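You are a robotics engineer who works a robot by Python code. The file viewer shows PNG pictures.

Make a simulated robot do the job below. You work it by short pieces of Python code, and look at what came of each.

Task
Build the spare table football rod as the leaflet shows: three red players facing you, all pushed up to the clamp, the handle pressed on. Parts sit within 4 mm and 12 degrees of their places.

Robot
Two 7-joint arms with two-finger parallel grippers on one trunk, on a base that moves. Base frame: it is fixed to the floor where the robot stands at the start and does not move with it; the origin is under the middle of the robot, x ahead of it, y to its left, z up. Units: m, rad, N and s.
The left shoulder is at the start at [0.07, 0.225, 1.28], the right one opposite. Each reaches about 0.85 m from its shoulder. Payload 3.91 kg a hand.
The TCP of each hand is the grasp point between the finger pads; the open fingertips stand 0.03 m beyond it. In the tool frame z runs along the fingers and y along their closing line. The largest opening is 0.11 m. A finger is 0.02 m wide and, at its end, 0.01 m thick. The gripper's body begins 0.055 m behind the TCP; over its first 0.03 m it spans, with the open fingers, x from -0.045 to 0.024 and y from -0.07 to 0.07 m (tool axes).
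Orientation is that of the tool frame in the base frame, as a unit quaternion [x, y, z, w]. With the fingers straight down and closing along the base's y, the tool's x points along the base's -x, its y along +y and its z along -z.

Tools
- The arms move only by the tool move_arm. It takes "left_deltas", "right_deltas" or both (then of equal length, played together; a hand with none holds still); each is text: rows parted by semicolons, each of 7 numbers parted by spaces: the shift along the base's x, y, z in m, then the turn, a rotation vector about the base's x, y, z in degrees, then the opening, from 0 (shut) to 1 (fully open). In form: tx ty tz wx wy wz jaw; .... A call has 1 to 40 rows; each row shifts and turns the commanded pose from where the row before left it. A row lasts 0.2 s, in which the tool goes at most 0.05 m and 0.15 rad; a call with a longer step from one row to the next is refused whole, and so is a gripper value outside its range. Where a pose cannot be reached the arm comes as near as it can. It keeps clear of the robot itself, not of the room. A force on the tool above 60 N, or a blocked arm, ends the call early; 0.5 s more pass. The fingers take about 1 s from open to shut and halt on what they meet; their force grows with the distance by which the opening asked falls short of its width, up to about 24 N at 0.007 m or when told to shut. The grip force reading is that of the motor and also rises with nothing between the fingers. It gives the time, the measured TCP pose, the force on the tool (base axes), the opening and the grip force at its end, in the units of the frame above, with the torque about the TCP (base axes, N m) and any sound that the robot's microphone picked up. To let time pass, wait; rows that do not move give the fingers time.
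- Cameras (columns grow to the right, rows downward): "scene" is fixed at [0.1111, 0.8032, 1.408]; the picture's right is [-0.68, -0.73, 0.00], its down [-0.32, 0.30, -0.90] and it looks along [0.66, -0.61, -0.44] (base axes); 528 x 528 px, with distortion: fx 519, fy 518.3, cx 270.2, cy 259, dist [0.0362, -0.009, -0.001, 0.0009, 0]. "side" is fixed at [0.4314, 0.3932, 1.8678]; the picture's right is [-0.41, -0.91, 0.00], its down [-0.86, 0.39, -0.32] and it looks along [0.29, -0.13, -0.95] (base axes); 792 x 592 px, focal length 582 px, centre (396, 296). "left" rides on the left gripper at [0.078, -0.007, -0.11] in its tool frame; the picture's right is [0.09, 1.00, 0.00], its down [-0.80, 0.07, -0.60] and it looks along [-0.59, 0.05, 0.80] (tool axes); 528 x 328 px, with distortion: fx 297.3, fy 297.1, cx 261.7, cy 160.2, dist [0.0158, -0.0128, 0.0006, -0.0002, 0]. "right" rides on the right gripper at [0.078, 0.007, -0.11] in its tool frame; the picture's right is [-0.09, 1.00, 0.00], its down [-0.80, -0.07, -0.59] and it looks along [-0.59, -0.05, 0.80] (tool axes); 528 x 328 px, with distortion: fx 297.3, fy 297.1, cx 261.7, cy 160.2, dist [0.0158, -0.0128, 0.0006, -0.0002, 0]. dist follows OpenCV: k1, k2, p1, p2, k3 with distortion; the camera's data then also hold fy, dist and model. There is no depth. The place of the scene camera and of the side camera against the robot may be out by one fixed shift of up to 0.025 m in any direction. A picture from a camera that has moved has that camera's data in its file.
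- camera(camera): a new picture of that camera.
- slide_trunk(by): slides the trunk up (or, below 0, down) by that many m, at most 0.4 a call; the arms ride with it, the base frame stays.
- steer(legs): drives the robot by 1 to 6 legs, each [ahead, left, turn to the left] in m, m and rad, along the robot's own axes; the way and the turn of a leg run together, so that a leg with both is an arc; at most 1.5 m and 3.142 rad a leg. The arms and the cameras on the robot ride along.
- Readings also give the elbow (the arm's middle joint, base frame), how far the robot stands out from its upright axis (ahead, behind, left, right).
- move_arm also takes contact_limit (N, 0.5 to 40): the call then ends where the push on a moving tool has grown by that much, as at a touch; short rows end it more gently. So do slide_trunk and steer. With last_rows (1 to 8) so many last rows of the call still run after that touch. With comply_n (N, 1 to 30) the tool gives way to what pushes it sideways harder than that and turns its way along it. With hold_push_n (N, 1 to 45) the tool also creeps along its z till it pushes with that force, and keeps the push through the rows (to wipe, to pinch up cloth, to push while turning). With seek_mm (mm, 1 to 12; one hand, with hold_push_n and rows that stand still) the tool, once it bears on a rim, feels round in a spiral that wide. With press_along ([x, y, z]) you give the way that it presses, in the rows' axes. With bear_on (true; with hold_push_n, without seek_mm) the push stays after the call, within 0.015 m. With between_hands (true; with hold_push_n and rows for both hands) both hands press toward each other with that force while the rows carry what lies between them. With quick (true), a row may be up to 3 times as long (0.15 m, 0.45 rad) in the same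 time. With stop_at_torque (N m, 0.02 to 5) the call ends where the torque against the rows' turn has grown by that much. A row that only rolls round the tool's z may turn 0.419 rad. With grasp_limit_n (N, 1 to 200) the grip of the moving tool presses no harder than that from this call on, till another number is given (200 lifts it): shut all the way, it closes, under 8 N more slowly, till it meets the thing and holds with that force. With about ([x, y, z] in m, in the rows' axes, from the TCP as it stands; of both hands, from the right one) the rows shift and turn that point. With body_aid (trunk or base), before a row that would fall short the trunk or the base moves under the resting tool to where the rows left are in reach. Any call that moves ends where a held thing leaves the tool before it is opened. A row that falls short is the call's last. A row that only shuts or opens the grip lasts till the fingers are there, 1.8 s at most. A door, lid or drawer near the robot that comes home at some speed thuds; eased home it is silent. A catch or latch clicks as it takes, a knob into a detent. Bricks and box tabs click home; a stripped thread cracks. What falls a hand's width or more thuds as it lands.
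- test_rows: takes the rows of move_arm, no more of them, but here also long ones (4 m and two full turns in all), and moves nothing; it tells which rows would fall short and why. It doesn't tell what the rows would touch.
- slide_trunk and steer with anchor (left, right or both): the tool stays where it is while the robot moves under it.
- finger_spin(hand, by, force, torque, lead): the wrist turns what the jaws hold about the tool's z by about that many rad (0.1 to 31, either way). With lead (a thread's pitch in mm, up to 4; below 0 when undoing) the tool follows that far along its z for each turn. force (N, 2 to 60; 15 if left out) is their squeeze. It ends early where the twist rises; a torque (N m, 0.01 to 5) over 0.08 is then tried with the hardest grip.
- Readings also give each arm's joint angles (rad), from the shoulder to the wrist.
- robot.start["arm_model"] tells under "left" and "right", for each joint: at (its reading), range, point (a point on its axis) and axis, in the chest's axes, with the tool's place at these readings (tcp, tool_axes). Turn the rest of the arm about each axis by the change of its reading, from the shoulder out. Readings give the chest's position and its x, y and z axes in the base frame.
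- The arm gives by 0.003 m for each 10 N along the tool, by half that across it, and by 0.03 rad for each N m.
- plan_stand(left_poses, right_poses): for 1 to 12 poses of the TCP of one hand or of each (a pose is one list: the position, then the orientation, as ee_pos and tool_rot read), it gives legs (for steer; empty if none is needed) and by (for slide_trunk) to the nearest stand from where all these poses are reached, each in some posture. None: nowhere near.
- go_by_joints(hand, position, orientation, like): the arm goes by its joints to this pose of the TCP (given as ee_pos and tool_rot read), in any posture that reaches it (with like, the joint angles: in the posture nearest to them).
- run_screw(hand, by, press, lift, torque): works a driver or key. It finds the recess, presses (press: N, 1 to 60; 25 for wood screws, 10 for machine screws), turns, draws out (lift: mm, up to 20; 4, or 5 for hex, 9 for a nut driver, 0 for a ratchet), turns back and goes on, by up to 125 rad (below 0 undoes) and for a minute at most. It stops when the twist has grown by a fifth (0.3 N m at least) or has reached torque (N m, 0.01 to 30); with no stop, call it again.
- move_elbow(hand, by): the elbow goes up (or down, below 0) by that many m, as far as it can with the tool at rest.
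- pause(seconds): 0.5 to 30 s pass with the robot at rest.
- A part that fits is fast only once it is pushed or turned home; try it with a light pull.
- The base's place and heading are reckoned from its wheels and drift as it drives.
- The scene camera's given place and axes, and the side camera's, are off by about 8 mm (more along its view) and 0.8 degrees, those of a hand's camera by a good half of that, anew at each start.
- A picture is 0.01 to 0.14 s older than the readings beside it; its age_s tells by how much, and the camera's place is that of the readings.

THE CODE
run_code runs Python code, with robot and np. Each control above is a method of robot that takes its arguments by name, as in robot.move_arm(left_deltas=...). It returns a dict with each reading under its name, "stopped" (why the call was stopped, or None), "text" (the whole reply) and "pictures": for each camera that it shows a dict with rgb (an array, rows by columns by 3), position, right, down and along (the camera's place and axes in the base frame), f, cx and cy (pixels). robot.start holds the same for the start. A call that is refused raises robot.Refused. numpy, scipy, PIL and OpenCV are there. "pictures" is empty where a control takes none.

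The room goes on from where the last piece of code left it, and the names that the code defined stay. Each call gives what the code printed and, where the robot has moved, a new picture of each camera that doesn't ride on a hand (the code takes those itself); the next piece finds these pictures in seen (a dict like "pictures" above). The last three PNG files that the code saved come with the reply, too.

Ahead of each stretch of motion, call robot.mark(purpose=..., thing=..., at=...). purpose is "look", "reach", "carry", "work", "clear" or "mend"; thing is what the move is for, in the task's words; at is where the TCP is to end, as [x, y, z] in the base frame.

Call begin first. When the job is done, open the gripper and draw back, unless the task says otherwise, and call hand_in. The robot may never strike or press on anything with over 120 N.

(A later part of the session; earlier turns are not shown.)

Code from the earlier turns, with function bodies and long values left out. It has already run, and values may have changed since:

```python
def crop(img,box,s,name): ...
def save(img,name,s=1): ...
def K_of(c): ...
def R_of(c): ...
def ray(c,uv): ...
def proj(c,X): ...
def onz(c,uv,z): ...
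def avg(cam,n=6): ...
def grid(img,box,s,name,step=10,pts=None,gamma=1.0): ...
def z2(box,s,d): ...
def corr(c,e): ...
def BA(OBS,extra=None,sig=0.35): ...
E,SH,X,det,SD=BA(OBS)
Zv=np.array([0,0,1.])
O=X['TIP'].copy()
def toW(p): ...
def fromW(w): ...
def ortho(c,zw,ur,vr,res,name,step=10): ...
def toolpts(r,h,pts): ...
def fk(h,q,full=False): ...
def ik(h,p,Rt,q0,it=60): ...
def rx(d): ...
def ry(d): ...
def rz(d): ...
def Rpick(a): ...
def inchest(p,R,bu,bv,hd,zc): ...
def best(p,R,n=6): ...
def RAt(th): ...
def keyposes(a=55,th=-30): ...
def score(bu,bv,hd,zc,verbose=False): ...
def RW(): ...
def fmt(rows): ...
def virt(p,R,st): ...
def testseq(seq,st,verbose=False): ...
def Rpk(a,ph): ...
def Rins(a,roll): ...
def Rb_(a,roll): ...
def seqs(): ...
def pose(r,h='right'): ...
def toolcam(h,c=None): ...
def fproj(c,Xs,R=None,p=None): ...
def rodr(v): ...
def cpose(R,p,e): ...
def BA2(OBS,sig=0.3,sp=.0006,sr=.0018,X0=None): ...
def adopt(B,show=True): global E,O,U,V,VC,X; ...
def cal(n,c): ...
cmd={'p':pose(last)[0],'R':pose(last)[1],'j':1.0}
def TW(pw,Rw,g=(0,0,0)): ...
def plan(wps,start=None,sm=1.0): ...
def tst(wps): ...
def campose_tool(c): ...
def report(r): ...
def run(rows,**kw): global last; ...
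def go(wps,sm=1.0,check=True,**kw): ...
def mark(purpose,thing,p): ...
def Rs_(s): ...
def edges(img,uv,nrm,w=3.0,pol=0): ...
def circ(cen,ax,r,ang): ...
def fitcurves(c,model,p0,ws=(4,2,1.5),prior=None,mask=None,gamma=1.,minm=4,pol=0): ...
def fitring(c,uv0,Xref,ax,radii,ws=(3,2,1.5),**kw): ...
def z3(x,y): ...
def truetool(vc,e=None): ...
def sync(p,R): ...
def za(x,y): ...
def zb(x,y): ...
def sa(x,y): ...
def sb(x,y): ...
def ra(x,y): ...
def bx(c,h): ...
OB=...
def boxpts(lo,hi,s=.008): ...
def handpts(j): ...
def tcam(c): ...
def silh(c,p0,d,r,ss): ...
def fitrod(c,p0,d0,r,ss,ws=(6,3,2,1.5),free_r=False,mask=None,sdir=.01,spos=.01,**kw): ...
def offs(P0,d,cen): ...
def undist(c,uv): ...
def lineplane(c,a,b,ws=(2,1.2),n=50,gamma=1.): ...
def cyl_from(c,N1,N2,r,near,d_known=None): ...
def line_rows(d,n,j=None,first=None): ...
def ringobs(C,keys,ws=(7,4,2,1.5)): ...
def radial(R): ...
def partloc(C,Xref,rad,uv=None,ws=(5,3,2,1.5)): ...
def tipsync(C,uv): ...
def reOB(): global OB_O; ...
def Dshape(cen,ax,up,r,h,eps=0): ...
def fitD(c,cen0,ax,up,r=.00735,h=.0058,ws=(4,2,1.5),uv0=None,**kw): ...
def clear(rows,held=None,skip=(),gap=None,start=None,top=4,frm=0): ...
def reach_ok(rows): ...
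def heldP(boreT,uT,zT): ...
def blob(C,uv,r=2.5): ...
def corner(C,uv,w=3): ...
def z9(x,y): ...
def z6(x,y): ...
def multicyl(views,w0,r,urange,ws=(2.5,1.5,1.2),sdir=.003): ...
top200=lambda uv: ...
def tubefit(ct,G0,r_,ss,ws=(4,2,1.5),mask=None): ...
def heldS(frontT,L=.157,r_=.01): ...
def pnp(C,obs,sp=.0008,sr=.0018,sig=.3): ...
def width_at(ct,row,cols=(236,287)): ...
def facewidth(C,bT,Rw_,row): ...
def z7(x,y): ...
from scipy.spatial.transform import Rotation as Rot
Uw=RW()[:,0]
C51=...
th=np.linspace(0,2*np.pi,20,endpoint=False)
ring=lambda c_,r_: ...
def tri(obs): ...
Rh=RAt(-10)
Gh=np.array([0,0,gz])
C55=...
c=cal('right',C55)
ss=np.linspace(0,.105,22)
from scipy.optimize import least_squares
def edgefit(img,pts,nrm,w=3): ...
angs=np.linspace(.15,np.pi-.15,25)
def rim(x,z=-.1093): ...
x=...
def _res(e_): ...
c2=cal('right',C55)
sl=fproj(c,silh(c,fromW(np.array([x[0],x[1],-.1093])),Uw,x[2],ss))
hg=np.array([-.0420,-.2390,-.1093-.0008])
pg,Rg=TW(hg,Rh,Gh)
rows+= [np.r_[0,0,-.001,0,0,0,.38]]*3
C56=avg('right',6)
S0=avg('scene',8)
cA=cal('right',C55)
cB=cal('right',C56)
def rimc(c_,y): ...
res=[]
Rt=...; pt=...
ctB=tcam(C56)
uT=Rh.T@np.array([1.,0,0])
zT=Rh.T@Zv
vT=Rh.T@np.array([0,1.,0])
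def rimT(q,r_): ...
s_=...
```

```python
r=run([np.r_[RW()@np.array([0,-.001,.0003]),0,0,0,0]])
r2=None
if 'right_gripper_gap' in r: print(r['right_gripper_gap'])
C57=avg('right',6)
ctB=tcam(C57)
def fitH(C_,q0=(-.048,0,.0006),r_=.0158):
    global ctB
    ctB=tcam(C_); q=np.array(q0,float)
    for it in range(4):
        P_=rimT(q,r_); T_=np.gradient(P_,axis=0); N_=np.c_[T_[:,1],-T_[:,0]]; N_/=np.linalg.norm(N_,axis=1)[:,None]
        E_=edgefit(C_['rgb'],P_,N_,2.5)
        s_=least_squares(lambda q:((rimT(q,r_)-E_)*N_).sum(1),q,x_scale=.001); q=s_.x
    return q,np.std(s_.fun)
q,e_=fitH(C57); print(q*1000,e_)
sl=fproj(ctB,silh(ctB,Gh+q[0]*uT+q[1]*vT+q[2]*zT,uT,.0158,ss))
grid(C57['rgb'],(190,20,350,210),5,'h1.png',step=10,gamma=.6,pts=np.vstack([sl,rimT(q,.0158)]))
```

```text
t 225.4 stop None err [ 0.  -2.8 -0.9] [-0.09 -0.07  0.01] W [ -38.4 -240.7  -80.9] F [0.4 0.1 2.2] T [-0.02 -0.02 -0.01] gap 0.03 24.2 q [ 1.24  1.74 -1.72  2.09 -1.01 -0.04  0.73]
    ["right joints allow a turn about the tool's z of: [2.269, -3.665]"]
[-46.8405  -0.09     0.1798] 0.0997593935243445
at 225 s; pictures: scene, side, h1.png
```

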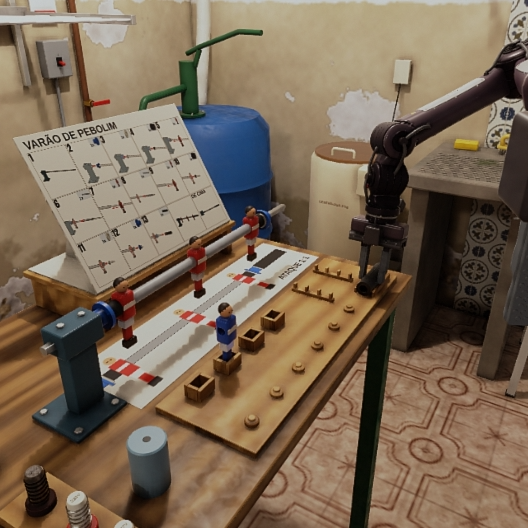

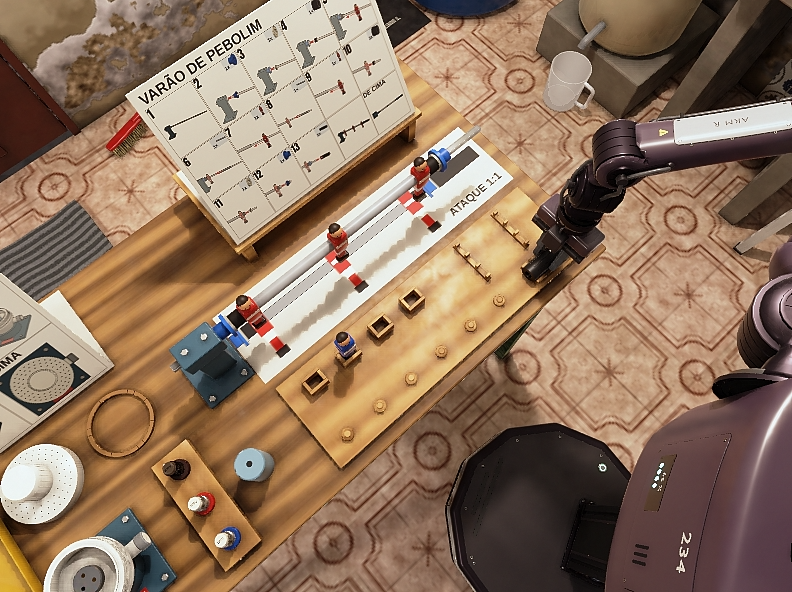

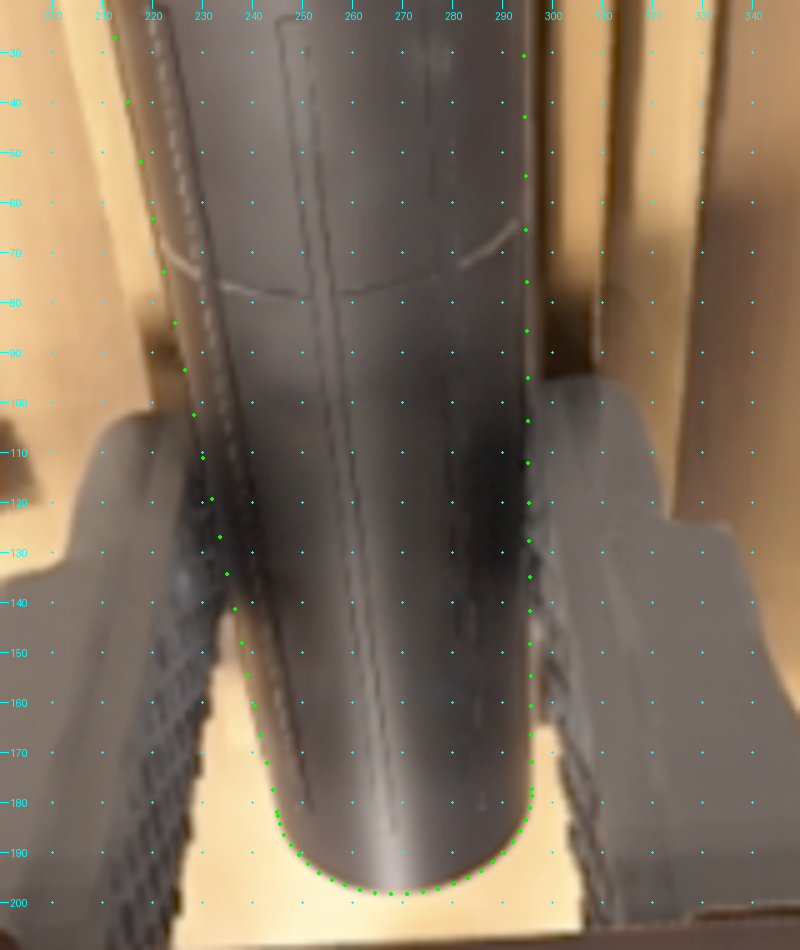

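```python
frontH=Gh+q[0]*uT+q[1]*vT+q[2]*zT
mark('carry','handle',TW(np.array([-.077,0,0]),Rh,frontH)[0])
r=run([np.r_[0,0,dz,0,0,0,0] for dz in (.003,.008,.010,.005)])
C58=avg('right',6)
q2,e_=fitH(C58); print(q2*1000,e_)
sl=fproj(ctB,silh(ctB,Gh+q2[0]*uT+q2[1]*vT+q2[2]*zT,uT,.0158,ss))
grid(C58['rgb'],(190,0,350,210),5,'h1.png',step=10,gamma=.6,pts=np.vstack([sl,rimT(q2,.0158)]))
S0=avg('scene',8); grid(S0['rgb'],(345,240,405,305),15,'s0.png',step=5,gamma=.6)
```

```text
t 226.6 stop None err [-0.3 -1.3  0.7] [-0.09 -0.07  0.01] W [ -38.7 -239.2  -53.3] F [-0.1 -0.2 -0.5] T [0.03 0.   0.01] gap 0.0299 24.4 q [ 1.27  1.78 -1.65  2.13 -1.1  -0.01  0.75]
    ["right joints allow a turn about the tool's z of: [2.269, -3.665]"]
[-48.2971  -0.0386  -0.6695] 0.32440411985513334
at 227 s; pictures: scene, side, h1.png, s0.png
```

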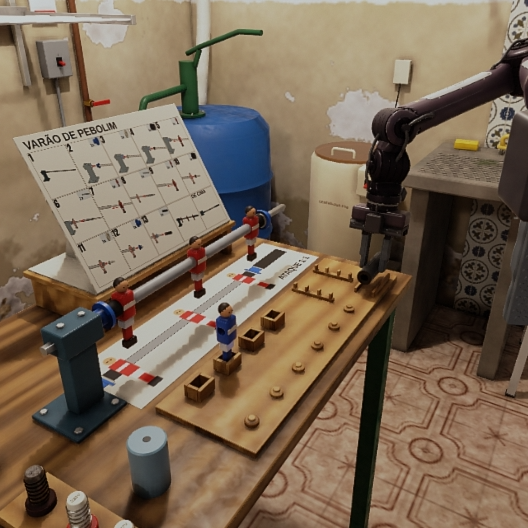

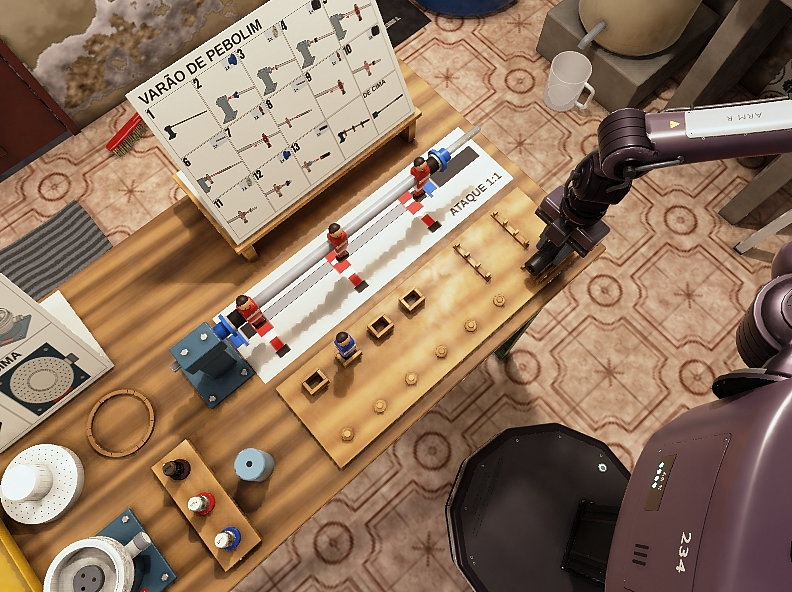

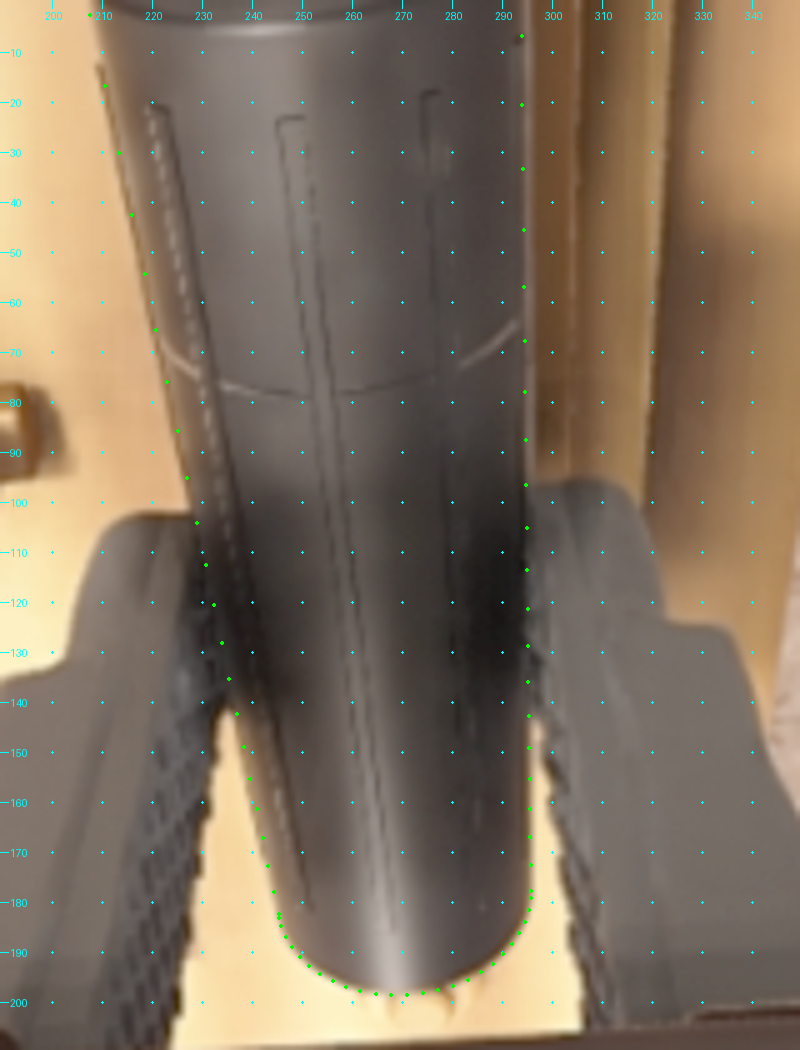

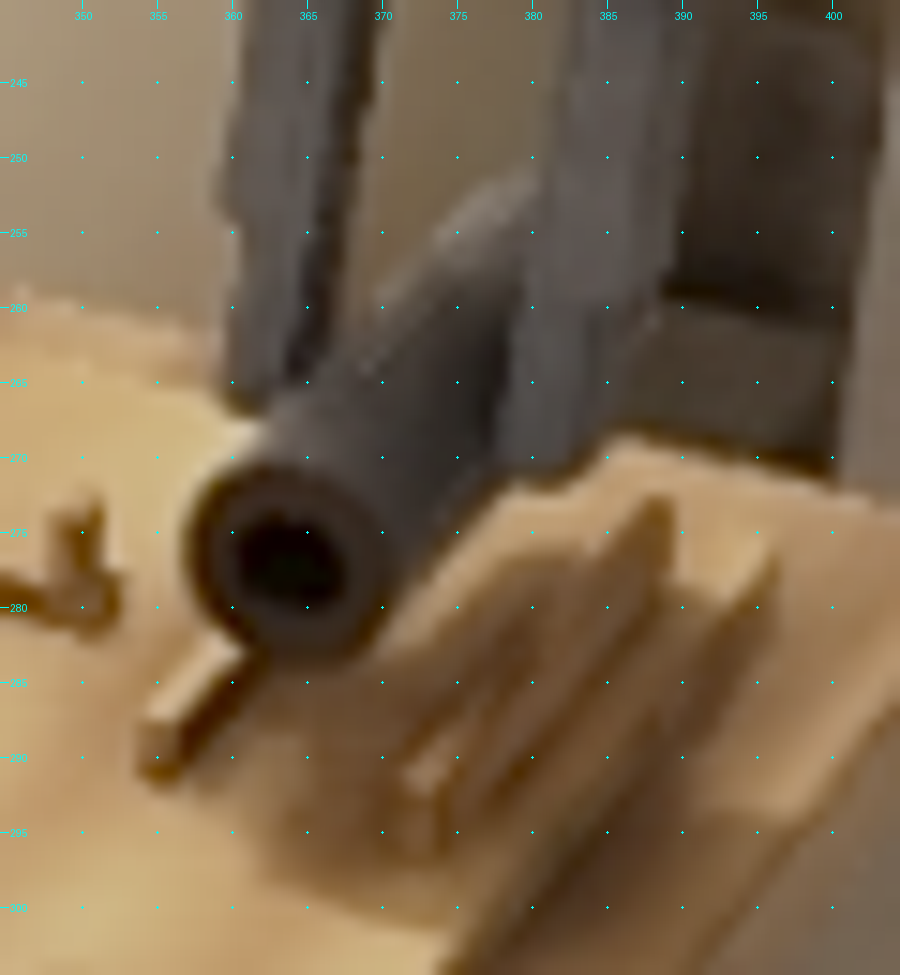

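```python
frontH=Gh-.0473*uT
OB.pop('H',None)
ringH=lambda c_,r_: c_+r_*(np.outer(np.cos(th),vT)+np.outer(np.sin(th),zT))
hH=np.vstack([ringH(frontH+s*uT,.016) for s in np.linspace(0,.11,8)]+[frontH])
wps=[(*TW(np.array([.004,-.075,-.008]),Rh,frontH),0,.8),(*TW(np.array([.011,-.022,0]),Rh,frontH),0,.5)]
rows=plan(wps); ok=reach_ok(rows); cl=clear(rows,held=hH,gap=.03); print(ok,cl)
if ok and cl>.006:
    r=run(rows)
    C59=avg('right',8); S0=avg('scene',10); S1=avg('side',10)
    c=cal('right',C59)
    q2,e_=fitH(C59); print(q2*1000,e_)
    tp=fproj(c,np.array([fromW(np.array([0,.0047*np.cos(a),.0047*np.sin(a)])) for a in th]+[O]))
    grid(C59['rgb'],(215,160,305,215),12,'h1.png',step=5,gamma=.7,pts=tp)
    grid(S0['rgb'],(255,175,325,235),14,'s0.png',step=5,gamma=.6,pts=fproj(VC[0],np.array([O,fromW(np.array([.011,-.022,0]))])))
    grid(S1['rgb'],(455,95,535,160),13,'s1.png',step=5,gamma=.7,pts=fproj(VC[1],np.array([O,fromW(np.array([.011,-.022,0]))])))
```

```text
clear: [(('rod', 'held'), 10.8, 9), (('cr', 'held'), 22.6, 1), (('cr', 'fing'), 25.7, 0), (('tray', 'held'), 28.9, 0)] rows 10
True 0.010783353354052186
t 229.2 stop None err [ 3.  -1.3  0.1] [-0.39 -0.02  0.14] W [ 66.2 -23.3  28.2] F [ 0.4  0.8 -0.1] T [0.01 0.01 0.02] gap 0.0299 24.0 q [ 1.7   1.28 -1.79  0.99 -1.48  0.26  0.15]
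    ["right joints allow a turn about the tool's z of: [2.793, -3.316]"]
[-38.9214  -0.606    5.6401] 0.5747391680452179
at 229 s; pictures: scene, side, h1.png, s0.png, s1.png
```

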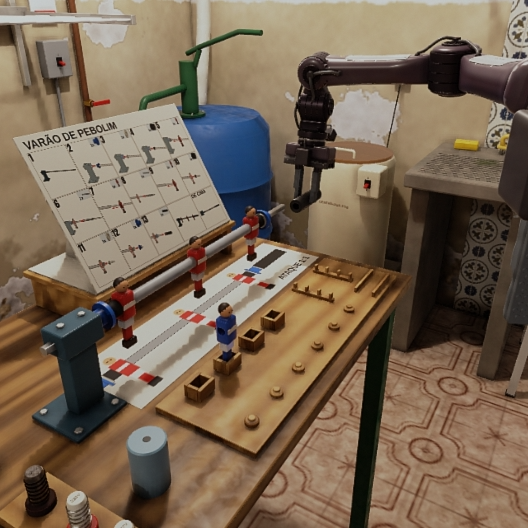

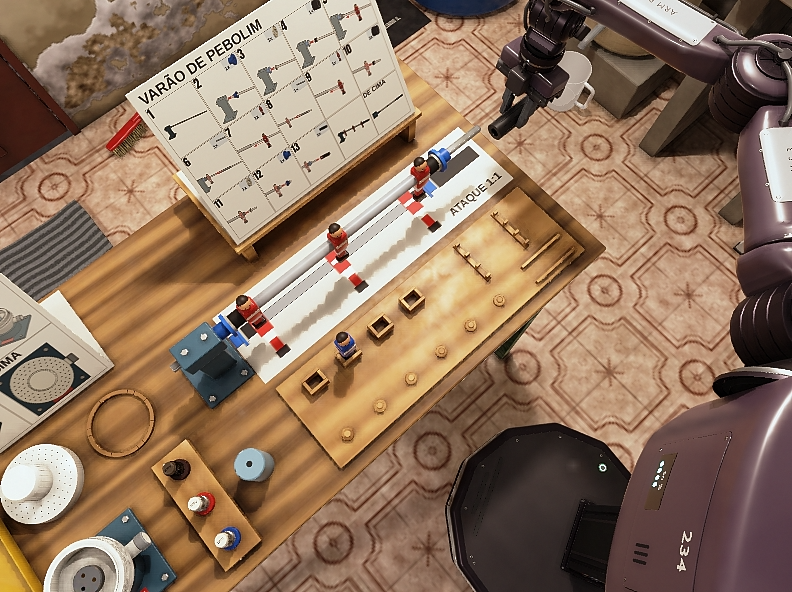

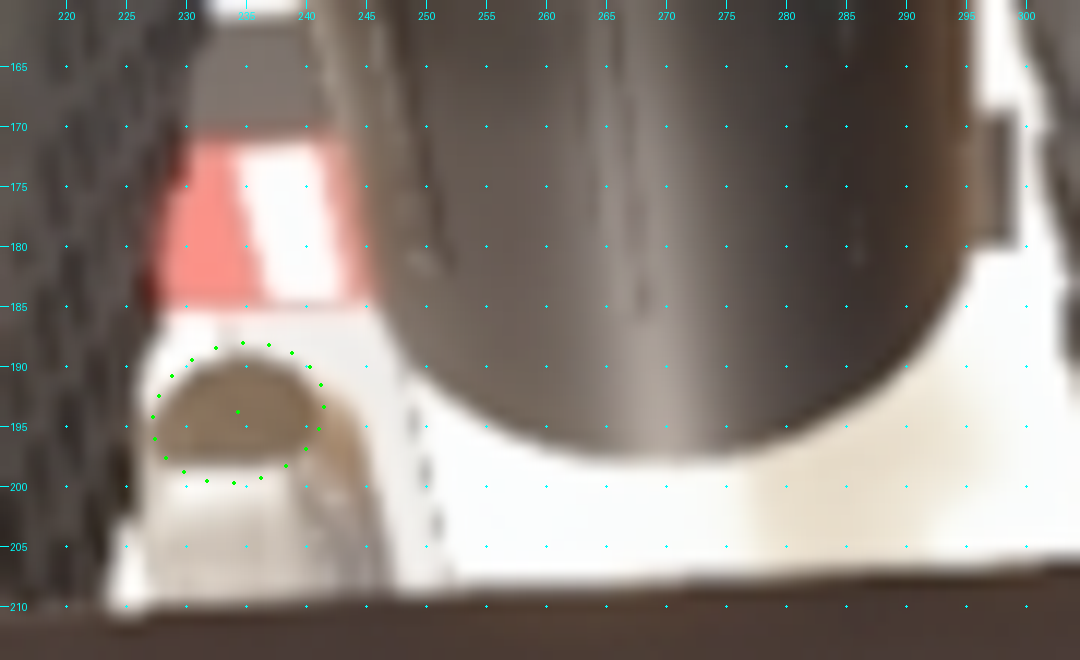

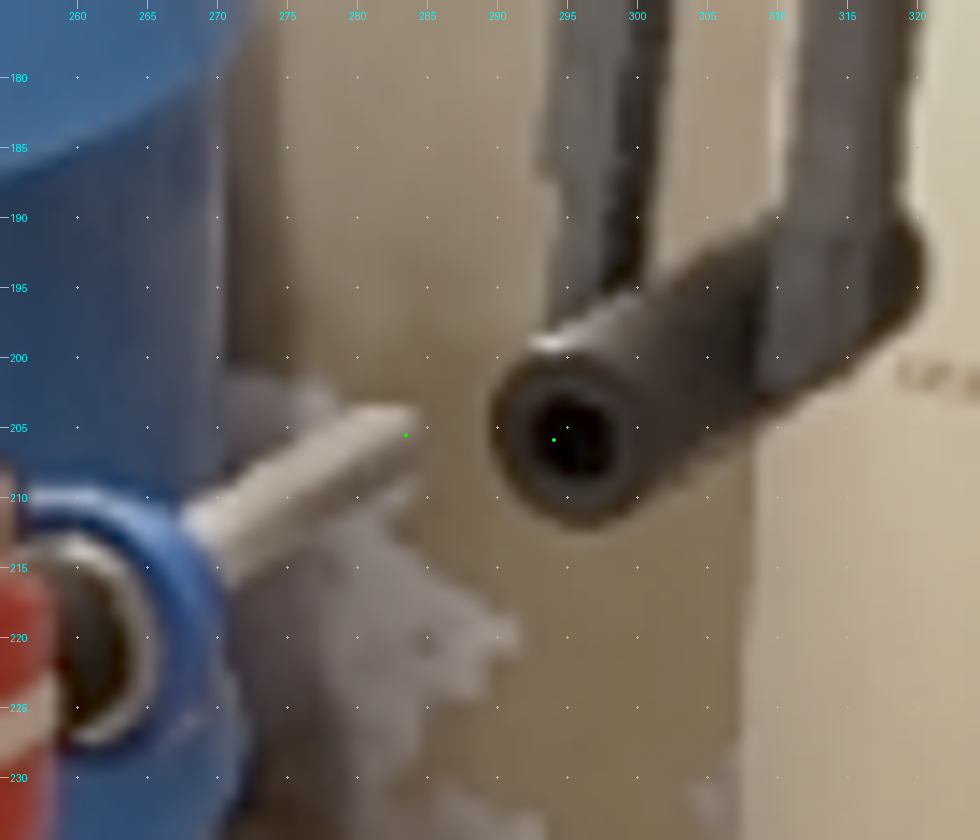

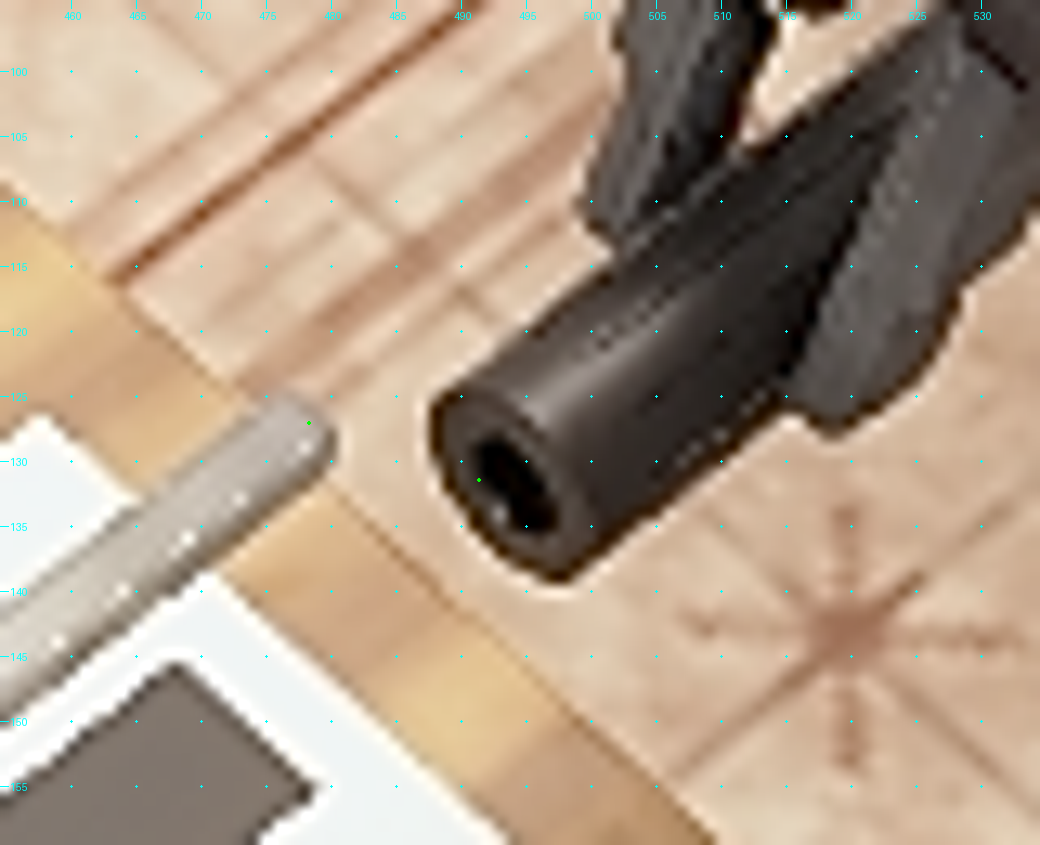

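```python
print('bore (fixed cams)',tri([(VC[0],(295.35,205.7)),(VC[1],(494.15,131.9))]))
pt,Rt=truetool(c); print('front by picture pose',(toW(pt)+RW().T@Rt@frontH)*1000)
pt,Rt=tipsync(C59,(234.3,194.5)); print('front by tip',(toW(pt)+RW().T@Rt@frontH)*1000)
print('front by cmd',(toW(cmd['p'])+RW().T@cmd['R']@frontH)*1000)
pm,Rm=pose(r); print('front by reading',(toW(pm)+RW().T@Rm@frontH)*1000)
o_,v_=ray(c,(234.3,194.5)); print('ray',RW().T@v_/np.linalg.norm(v_))
# the rod's centre line in the side picture
cs=cal('side',S1)
us=np.linspace(-.06,-.012,12)
sl=fproj(cs,silh(cs,O,Uw,.007,us))
half=len(sl)//2
d_=fproj(cs,O+Uw*.01)[0]-fproj(cs,O)[0]; d_/=np.linalg.norm(d_); n_=np.array([d_[1],-d_[0]])
Ee=edgefit(S1['rgb'],sl,np.tile(n_,(len(sl),1)),2)
print(np.round((Ee-sl)@n_,2)); print(np.round((sl-fproj(cs,O)[0])@n_,2))
print('px per mm V,Z',(fproj(cs,fromW(np.array([0,.001,0])))[0]-fproj(cs,O)[0])@n_,(fproj(cs,fromW(np.array([0,0,.001])))[0]-fproj(cs,O)[0])@n_)
```

```text
bore (fixed cams) (array([ 13.4514, -25.2203,   0.2475]), [1.0, 1.0])
front by picture pose [ 12.6938 -24.2369  -1.1723]
tip seen-pred [0.  0.  0.5] true-cmd [ 1.7 -2.  -1.7] [-0.23  0.03  0.15]
front by tip [ 12.6938 -24.2476  -1.7089]
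front by cmd [ 11. -22.  -0.]
front by reading [ 13.9746 -23.596    0.054 ]
ray [-0.7893  0.1542 -0.5943]
[ 0.15  0.11 -0.03  0.15  0.24  0.29  0.34 -0.1   0.29 -0.09  0.3   0.03 -0.54 -0.23 -0.54 -0.47 -0.3  -0.56 -0.37 -0.34 -1.35 -0.97 -0.94 -0.63]
[-4.   -4.   -3.99 -3.99 -3.99 -3.98 -3.98 -3.98 -3.97 -3.97 -3.97 -3.96  4.01  4.01  4.    4.    3.99  3.99  3.99  3.98  3.98  3.98  3.97  3.97]
px per mm V,Z 0.5216978907662925 0.21760427253170384
at 229 s; pictures: none, as the robot has not moved
```

```python
fr_=np.array([.0137,-.0245,-.0006])
sync(fromW(fr_)-Rt@frontH,Rt)
wps=[(*TW(np.array([.007,0,0]),Rh,frontH),0,.15),(*TW(np.array([.003,0,0]),Rh,frontH),0,.1),(*TW(np.array([-.074,0,0]),Rh,frontH),0,.1)]
rows=plan(wps,sm=.4); print(len(rows)); cs_=np.cumsum(np.array(rows)[:,:3],0)@RW()+fr_; print(np.round(cs_[:10]*1000,1))
```

```text
23
[[ 12.7 -20.8  -0.5]
 [ 10.9 -14.4  -0.3]
 [  9.1  -8.   -0.2]
 [  7.3  -1.7  -0. ]
 [  3.6  -0.2   0. ]
 [ -0.9  -0.2   0. ]
 [ -5.3  -0.2   0. ]
 [ -9.7  -0.2   0. ]
 [-14.1  -0.2   0. ]
 [-18.5  -0.2   0. ]]
at 229 s; pictures: none, as the robot has not moved
```

```python
r=run(rows,contact_limit=10)
pm,Rm=pose(r); print('front by reading',(toW(pm)+RW().T@Rm@frontH)*1000); print(r['text'][-500:])
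C60=avg('right',6)
grid(C60['rgb'],(190,0,350,215),5,'h1.png',step=10,gamma=.6)
S1=avg('side',8); grid(S1['rgb'],(410,100,530,190),9,'s1.png',step=10,gamma=.7)
```

```text
t 234.9 stop None err [-1.9 -0.1  0.5] [ 0.47 -0.07 -0.26] W [-23.6  -0.1  28.6] F [0.2 2.7 0.3] T [0.09 0.01 0.07] gap 0.0299 24.2 q [ 1.83  1.14 -2.02  1.1  -1.35  0.35  0.42]
    ["right joints allow a turn about the tool's z of: [2.618, -3.491]"]
front by reading [-75.8462   0.3519   0.4127]
03, -0.08, 0.07]
right_finger_gap: 0.0299
right_grip_force: 24.2
right_joint angles: [1.831, 1.141, -2.018, 1.101, -1.349, 0.346, 0.417]
right_elbow: [0.6783, -0.1507, 1.31]
right joints allow a turn about the tool's z of: [2.618, -3.491]
trunk travel left (down, up): [-0.777, 0.163]
robot x, y, heading: [0.1948, 0.0729, 0.736]
stands out: [0.571, 0.265, 0.484, 0.63]
chest position: [0.1976, 0.0773, 1.2825]
chest axes: [[0.7408, 0.6717, -0.0035], [-0.6717, 0.7408, 0.0007], [0.0031, 0.0018, 1.0]]
at 235 s; pictures: scene, side, h1.png, s1.png
```

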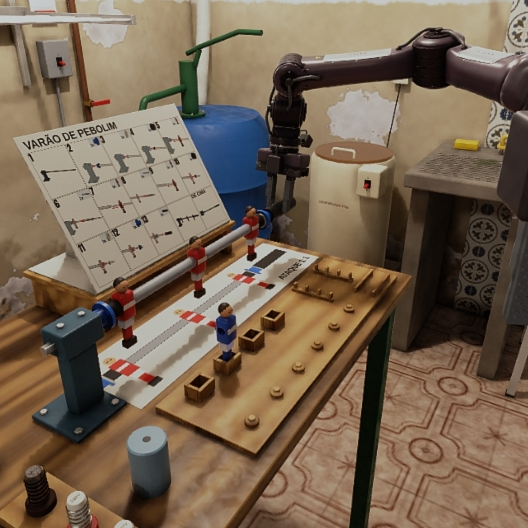

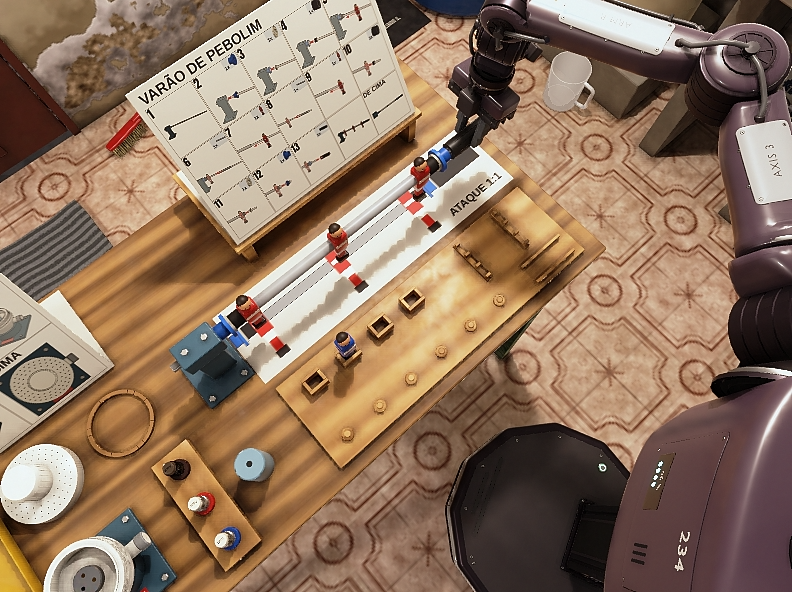

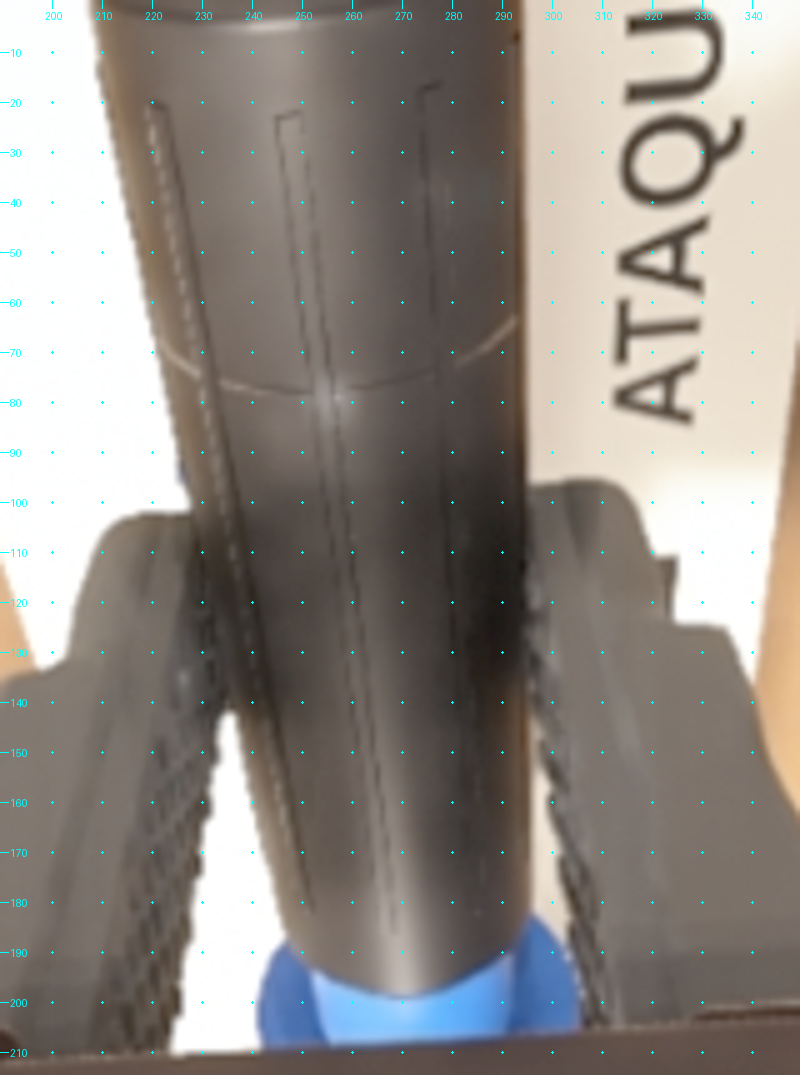

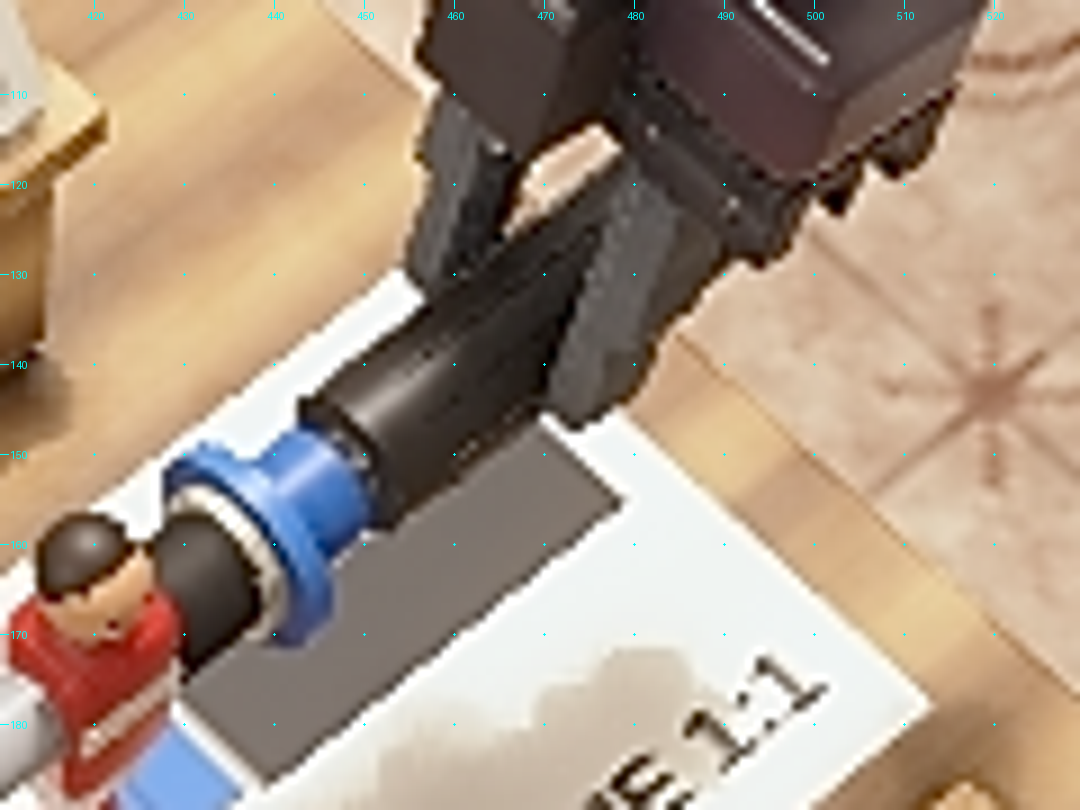

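```python
mark('work','handle',TW(np.array([-.079,0,0]),Rh,frontH)[0])
rows=[np.r_[RW()@np.array([-.0012,.00025 if i<2 else 0,0]),0,0,0,0] for i in range(12)]
r=run(rows,contact_limit=25)
pm,Rm=pose(r); print('front by reading',(toW(pm)+RW().T@Rm@frontH)*1000); print(r['text'][:700])
C61=avg('right',6)
grid(C61['rgb'],(190,0,350,215),5,'h1.png',step=10,gamma=.6)
S1=avg('side',8); grid(S1['rgb'],(410,100,530,190),9,'s1.png',step=10,gamma=.7)
```

```text
t 237.4 stop None err [8.9 0.8 0.7] [ 0.34 -0.71 -0.59] W [-27.3   1.3  28.8] F [15.   4.1  5.2] T [ 0.05 -0.25  0.13] gap 0.0299 23.2 q [ 1.83  1.13 -2.01  1.11 -1.35  0.33  0.44]
    ["right joints allow a turn about the tool's z of: [2.618, -3.491]", 'heard: snap']
front by reading [-79.1671   2.0143   0.0239]
clock: 237.4
left_ee_pos: [0.1623, 0.5777, 1.2733]
left_tool_rot: [-0.359, 0.933, 0.001, -0.002]
left_wrist_force: [-0.5, 0.2, 0.5]
left_torque: [0.0, -0.02, 0.03]
left_finger_gap: 0.1099
left_grip_force: 0.1
left_joint angles: [0.333, 2.477, -0.021, 2.061, -1.45, 0.937, 1.95]
left_elbow: [-0.0701, 0.3847, 1.5124]
right_ee_pos: [0.9226, 0.0409, 1.0127]
right_tool_rot: [0.798, -0.598, -0.063, -0.051]
right_wrist_force: [8.3, -13.2, 5.2]
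right_torque: [-0.22, -0.12, 0.13]
right_finger_gap: 0.0299
right_grip_force: 23.2
right_joint angles: [1.826, 1.126, -2.011, 1.107, -1.354, 0.33, 0.443]
right_elbow: [0.6793, -0.1445, 1.3107]
right joints allow a turn about the tool's z of: [2.618, -3.491]
tr
at 237 s; pictures: scene, side, h1.png, s1.png
```

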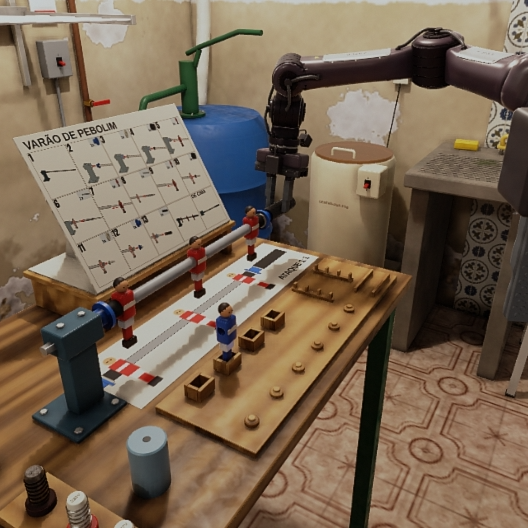

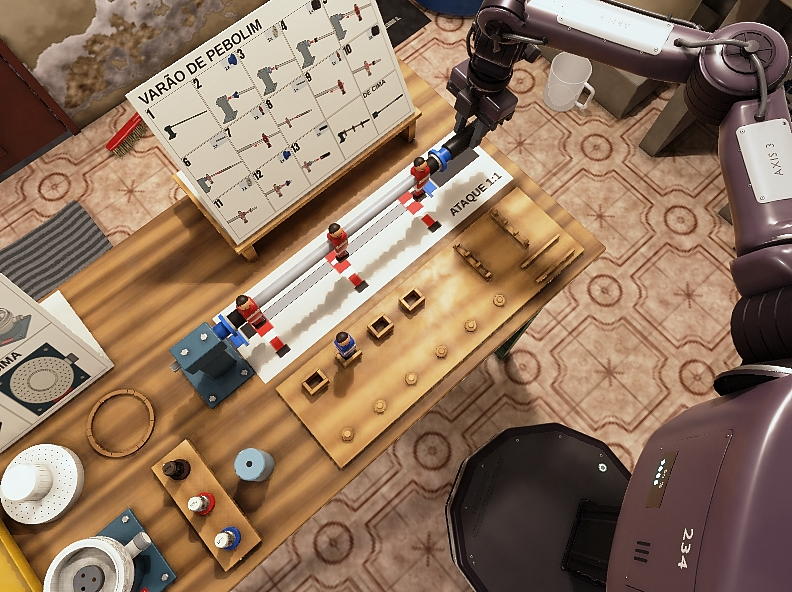

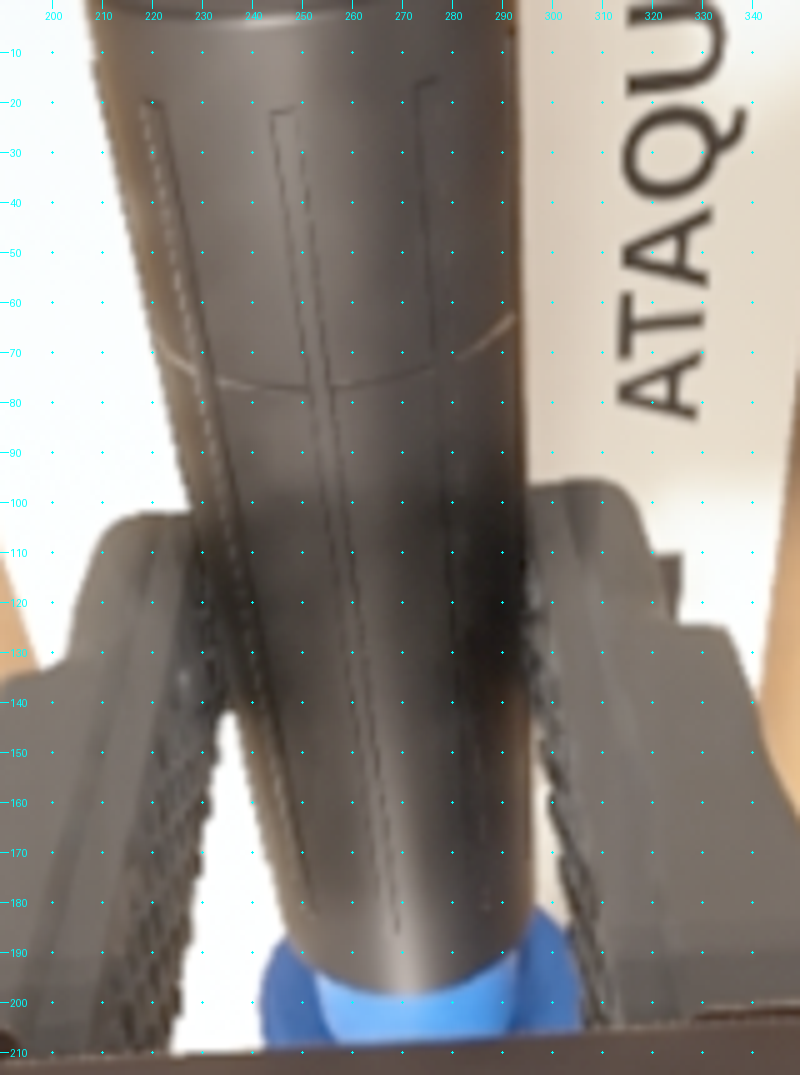

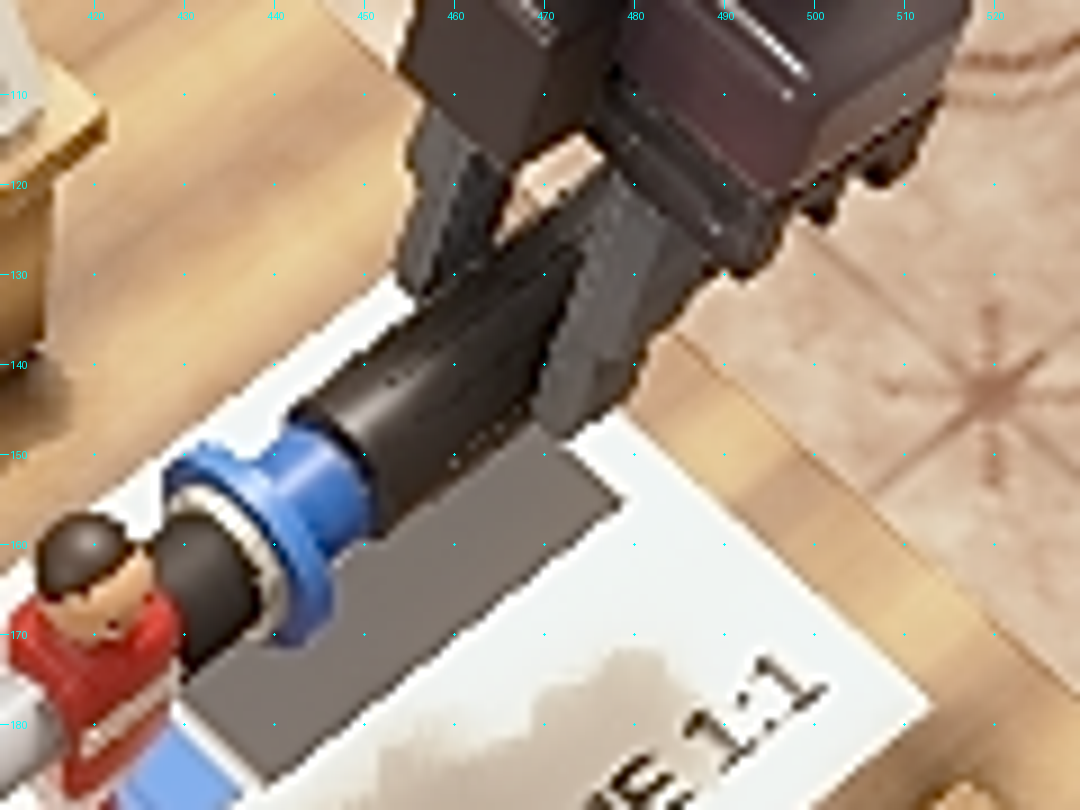

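```python
mark('work','handle',TW(np.array([-.077,0,0]),Rh,frontH)[0])
rows=[np.r_[RW()@np.array([d,0,0]),0,0,0,0] for d in (.004,.005,.003,.002)]+[np.zeros(7)]*2
r=run(rows)
pm,Rm=pose(r); print('front by reading',(toW(pm)+RW().T@Rm@frontH)*1000)
S1b=avg('side',8); grid(S1b['rgb'],(410,100,530,190),9,'s1.png',step=10,gamma=.7)
```

```text
t 238.7 stop None err [-4.9  0.9  0.7] [ 0.22 -0.11 -0.23] W [-27.    1.4  28.8] F [-5.8  2.9 -0.8] T [-0.01 -0.01 -0.05] gap 0.0298 24.5 q [ 1.82  1.14 -2.01  1.1  -1.35  0.35  0.42]
    ["right joints allow a turn about the tool's z of: [2.618, -3.491]"]
front by reading [-79.2206   1.7606   0.571 ]
at 239 s; pictures: scene, side, s1.png
```

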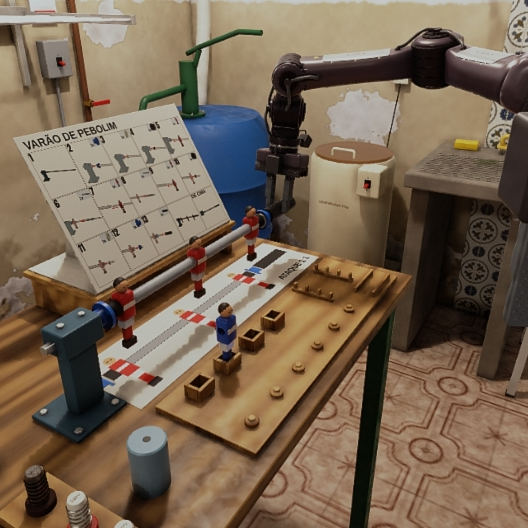

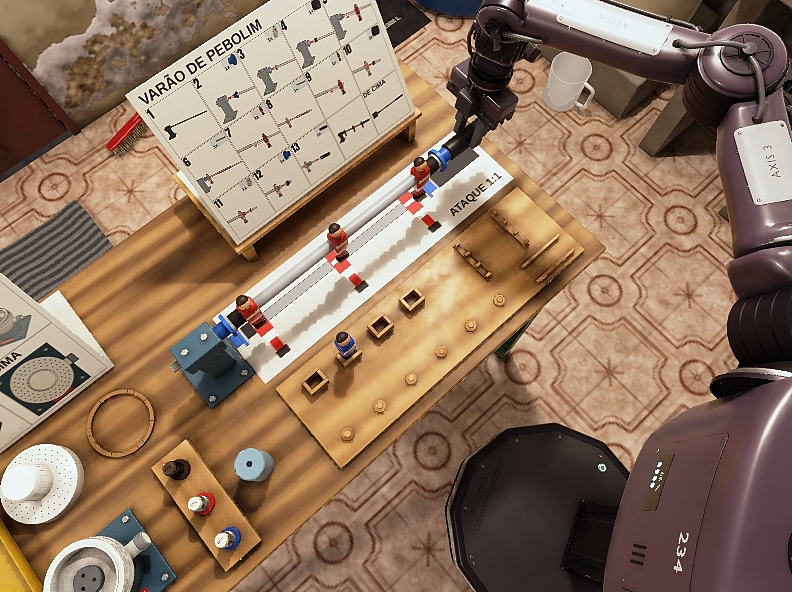

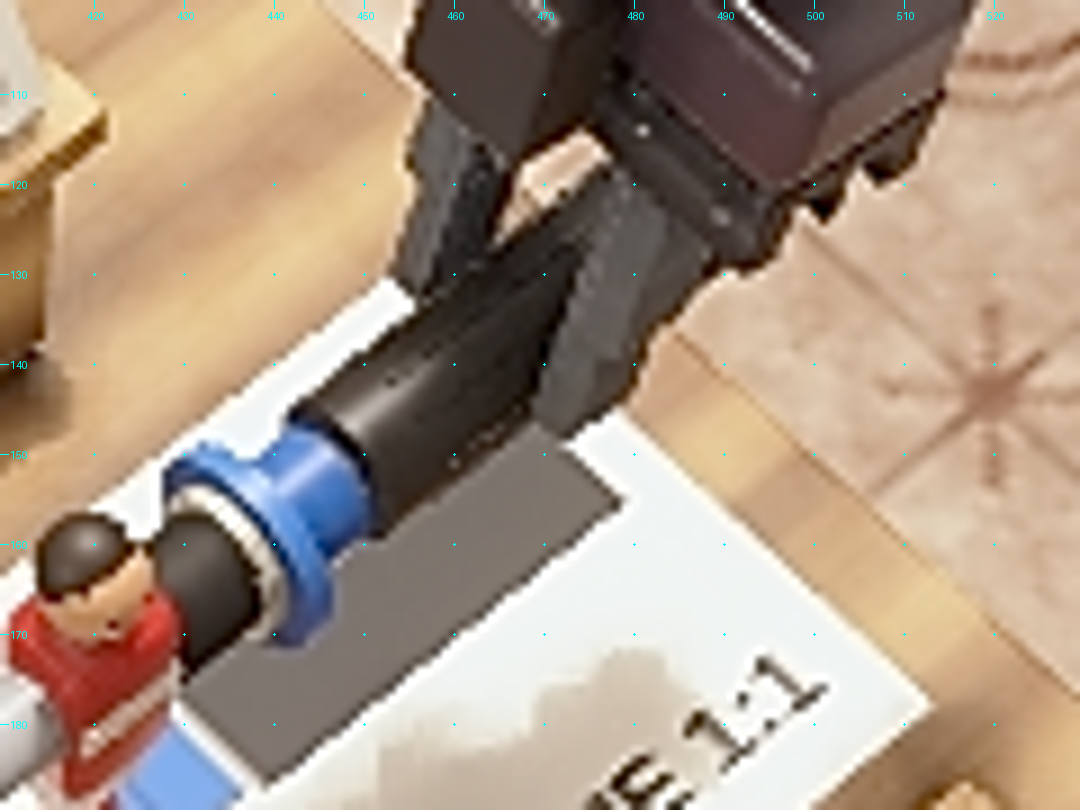

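```python
OB['Hd']=bx((-23,0,0),(56,16,16))
p0=toW(cmd['p'])+np.array([-.004,.0005,0])
st={'p':fromW(p0),'R':cmd['R'],'j':.5}
wps=[(*TW(p0+[.005,0,.05],Rh),.75,.6),(*TW(np.array([.04,-.15,.10]),Rh),1.,.9)]
rows=plan(wps,start=st); ok=reach_ok(rows); cl=clear(rows,gap=.055,start=st); print(ok,cl)
if ok and cl>.005:
    mark('clear','handle',wps[-1][0])
    r=run([np.r_[RW()@np.array([-.004,.0005,0]),0,0,0,.5]])
    r=go(wps)
    S0=avg('scene',12); S1=avg('side',12)
    grid(S1['rgb'],(170,95,530,400),3,'s1.png',step=20,gamma=.85)
    grid(S0['rgb'],(30,170,340,450),3,'s0.png',step=20,gamma=.7)
```

```text
right hand would fall short: row 5, 6, 7, 8 (row 5: joint 3, 5 at its end (1 is at the shoulder); short by 0.01 m and 0.0 rad; another posture of the arm reaches the last pose; with body_aid the robot looks for a place from which the rows are in reach)
clear: [(('Hd', 'fing'), 10.5, 0), (('rod', 'fing'), 19.5, 0), (('st2', 'fing'), 41.3, 0), (('leaf', 'body'), 58.7, 0)] rows 8
False 0.01050000000000011
at 239 s; pictures: scene, side
```

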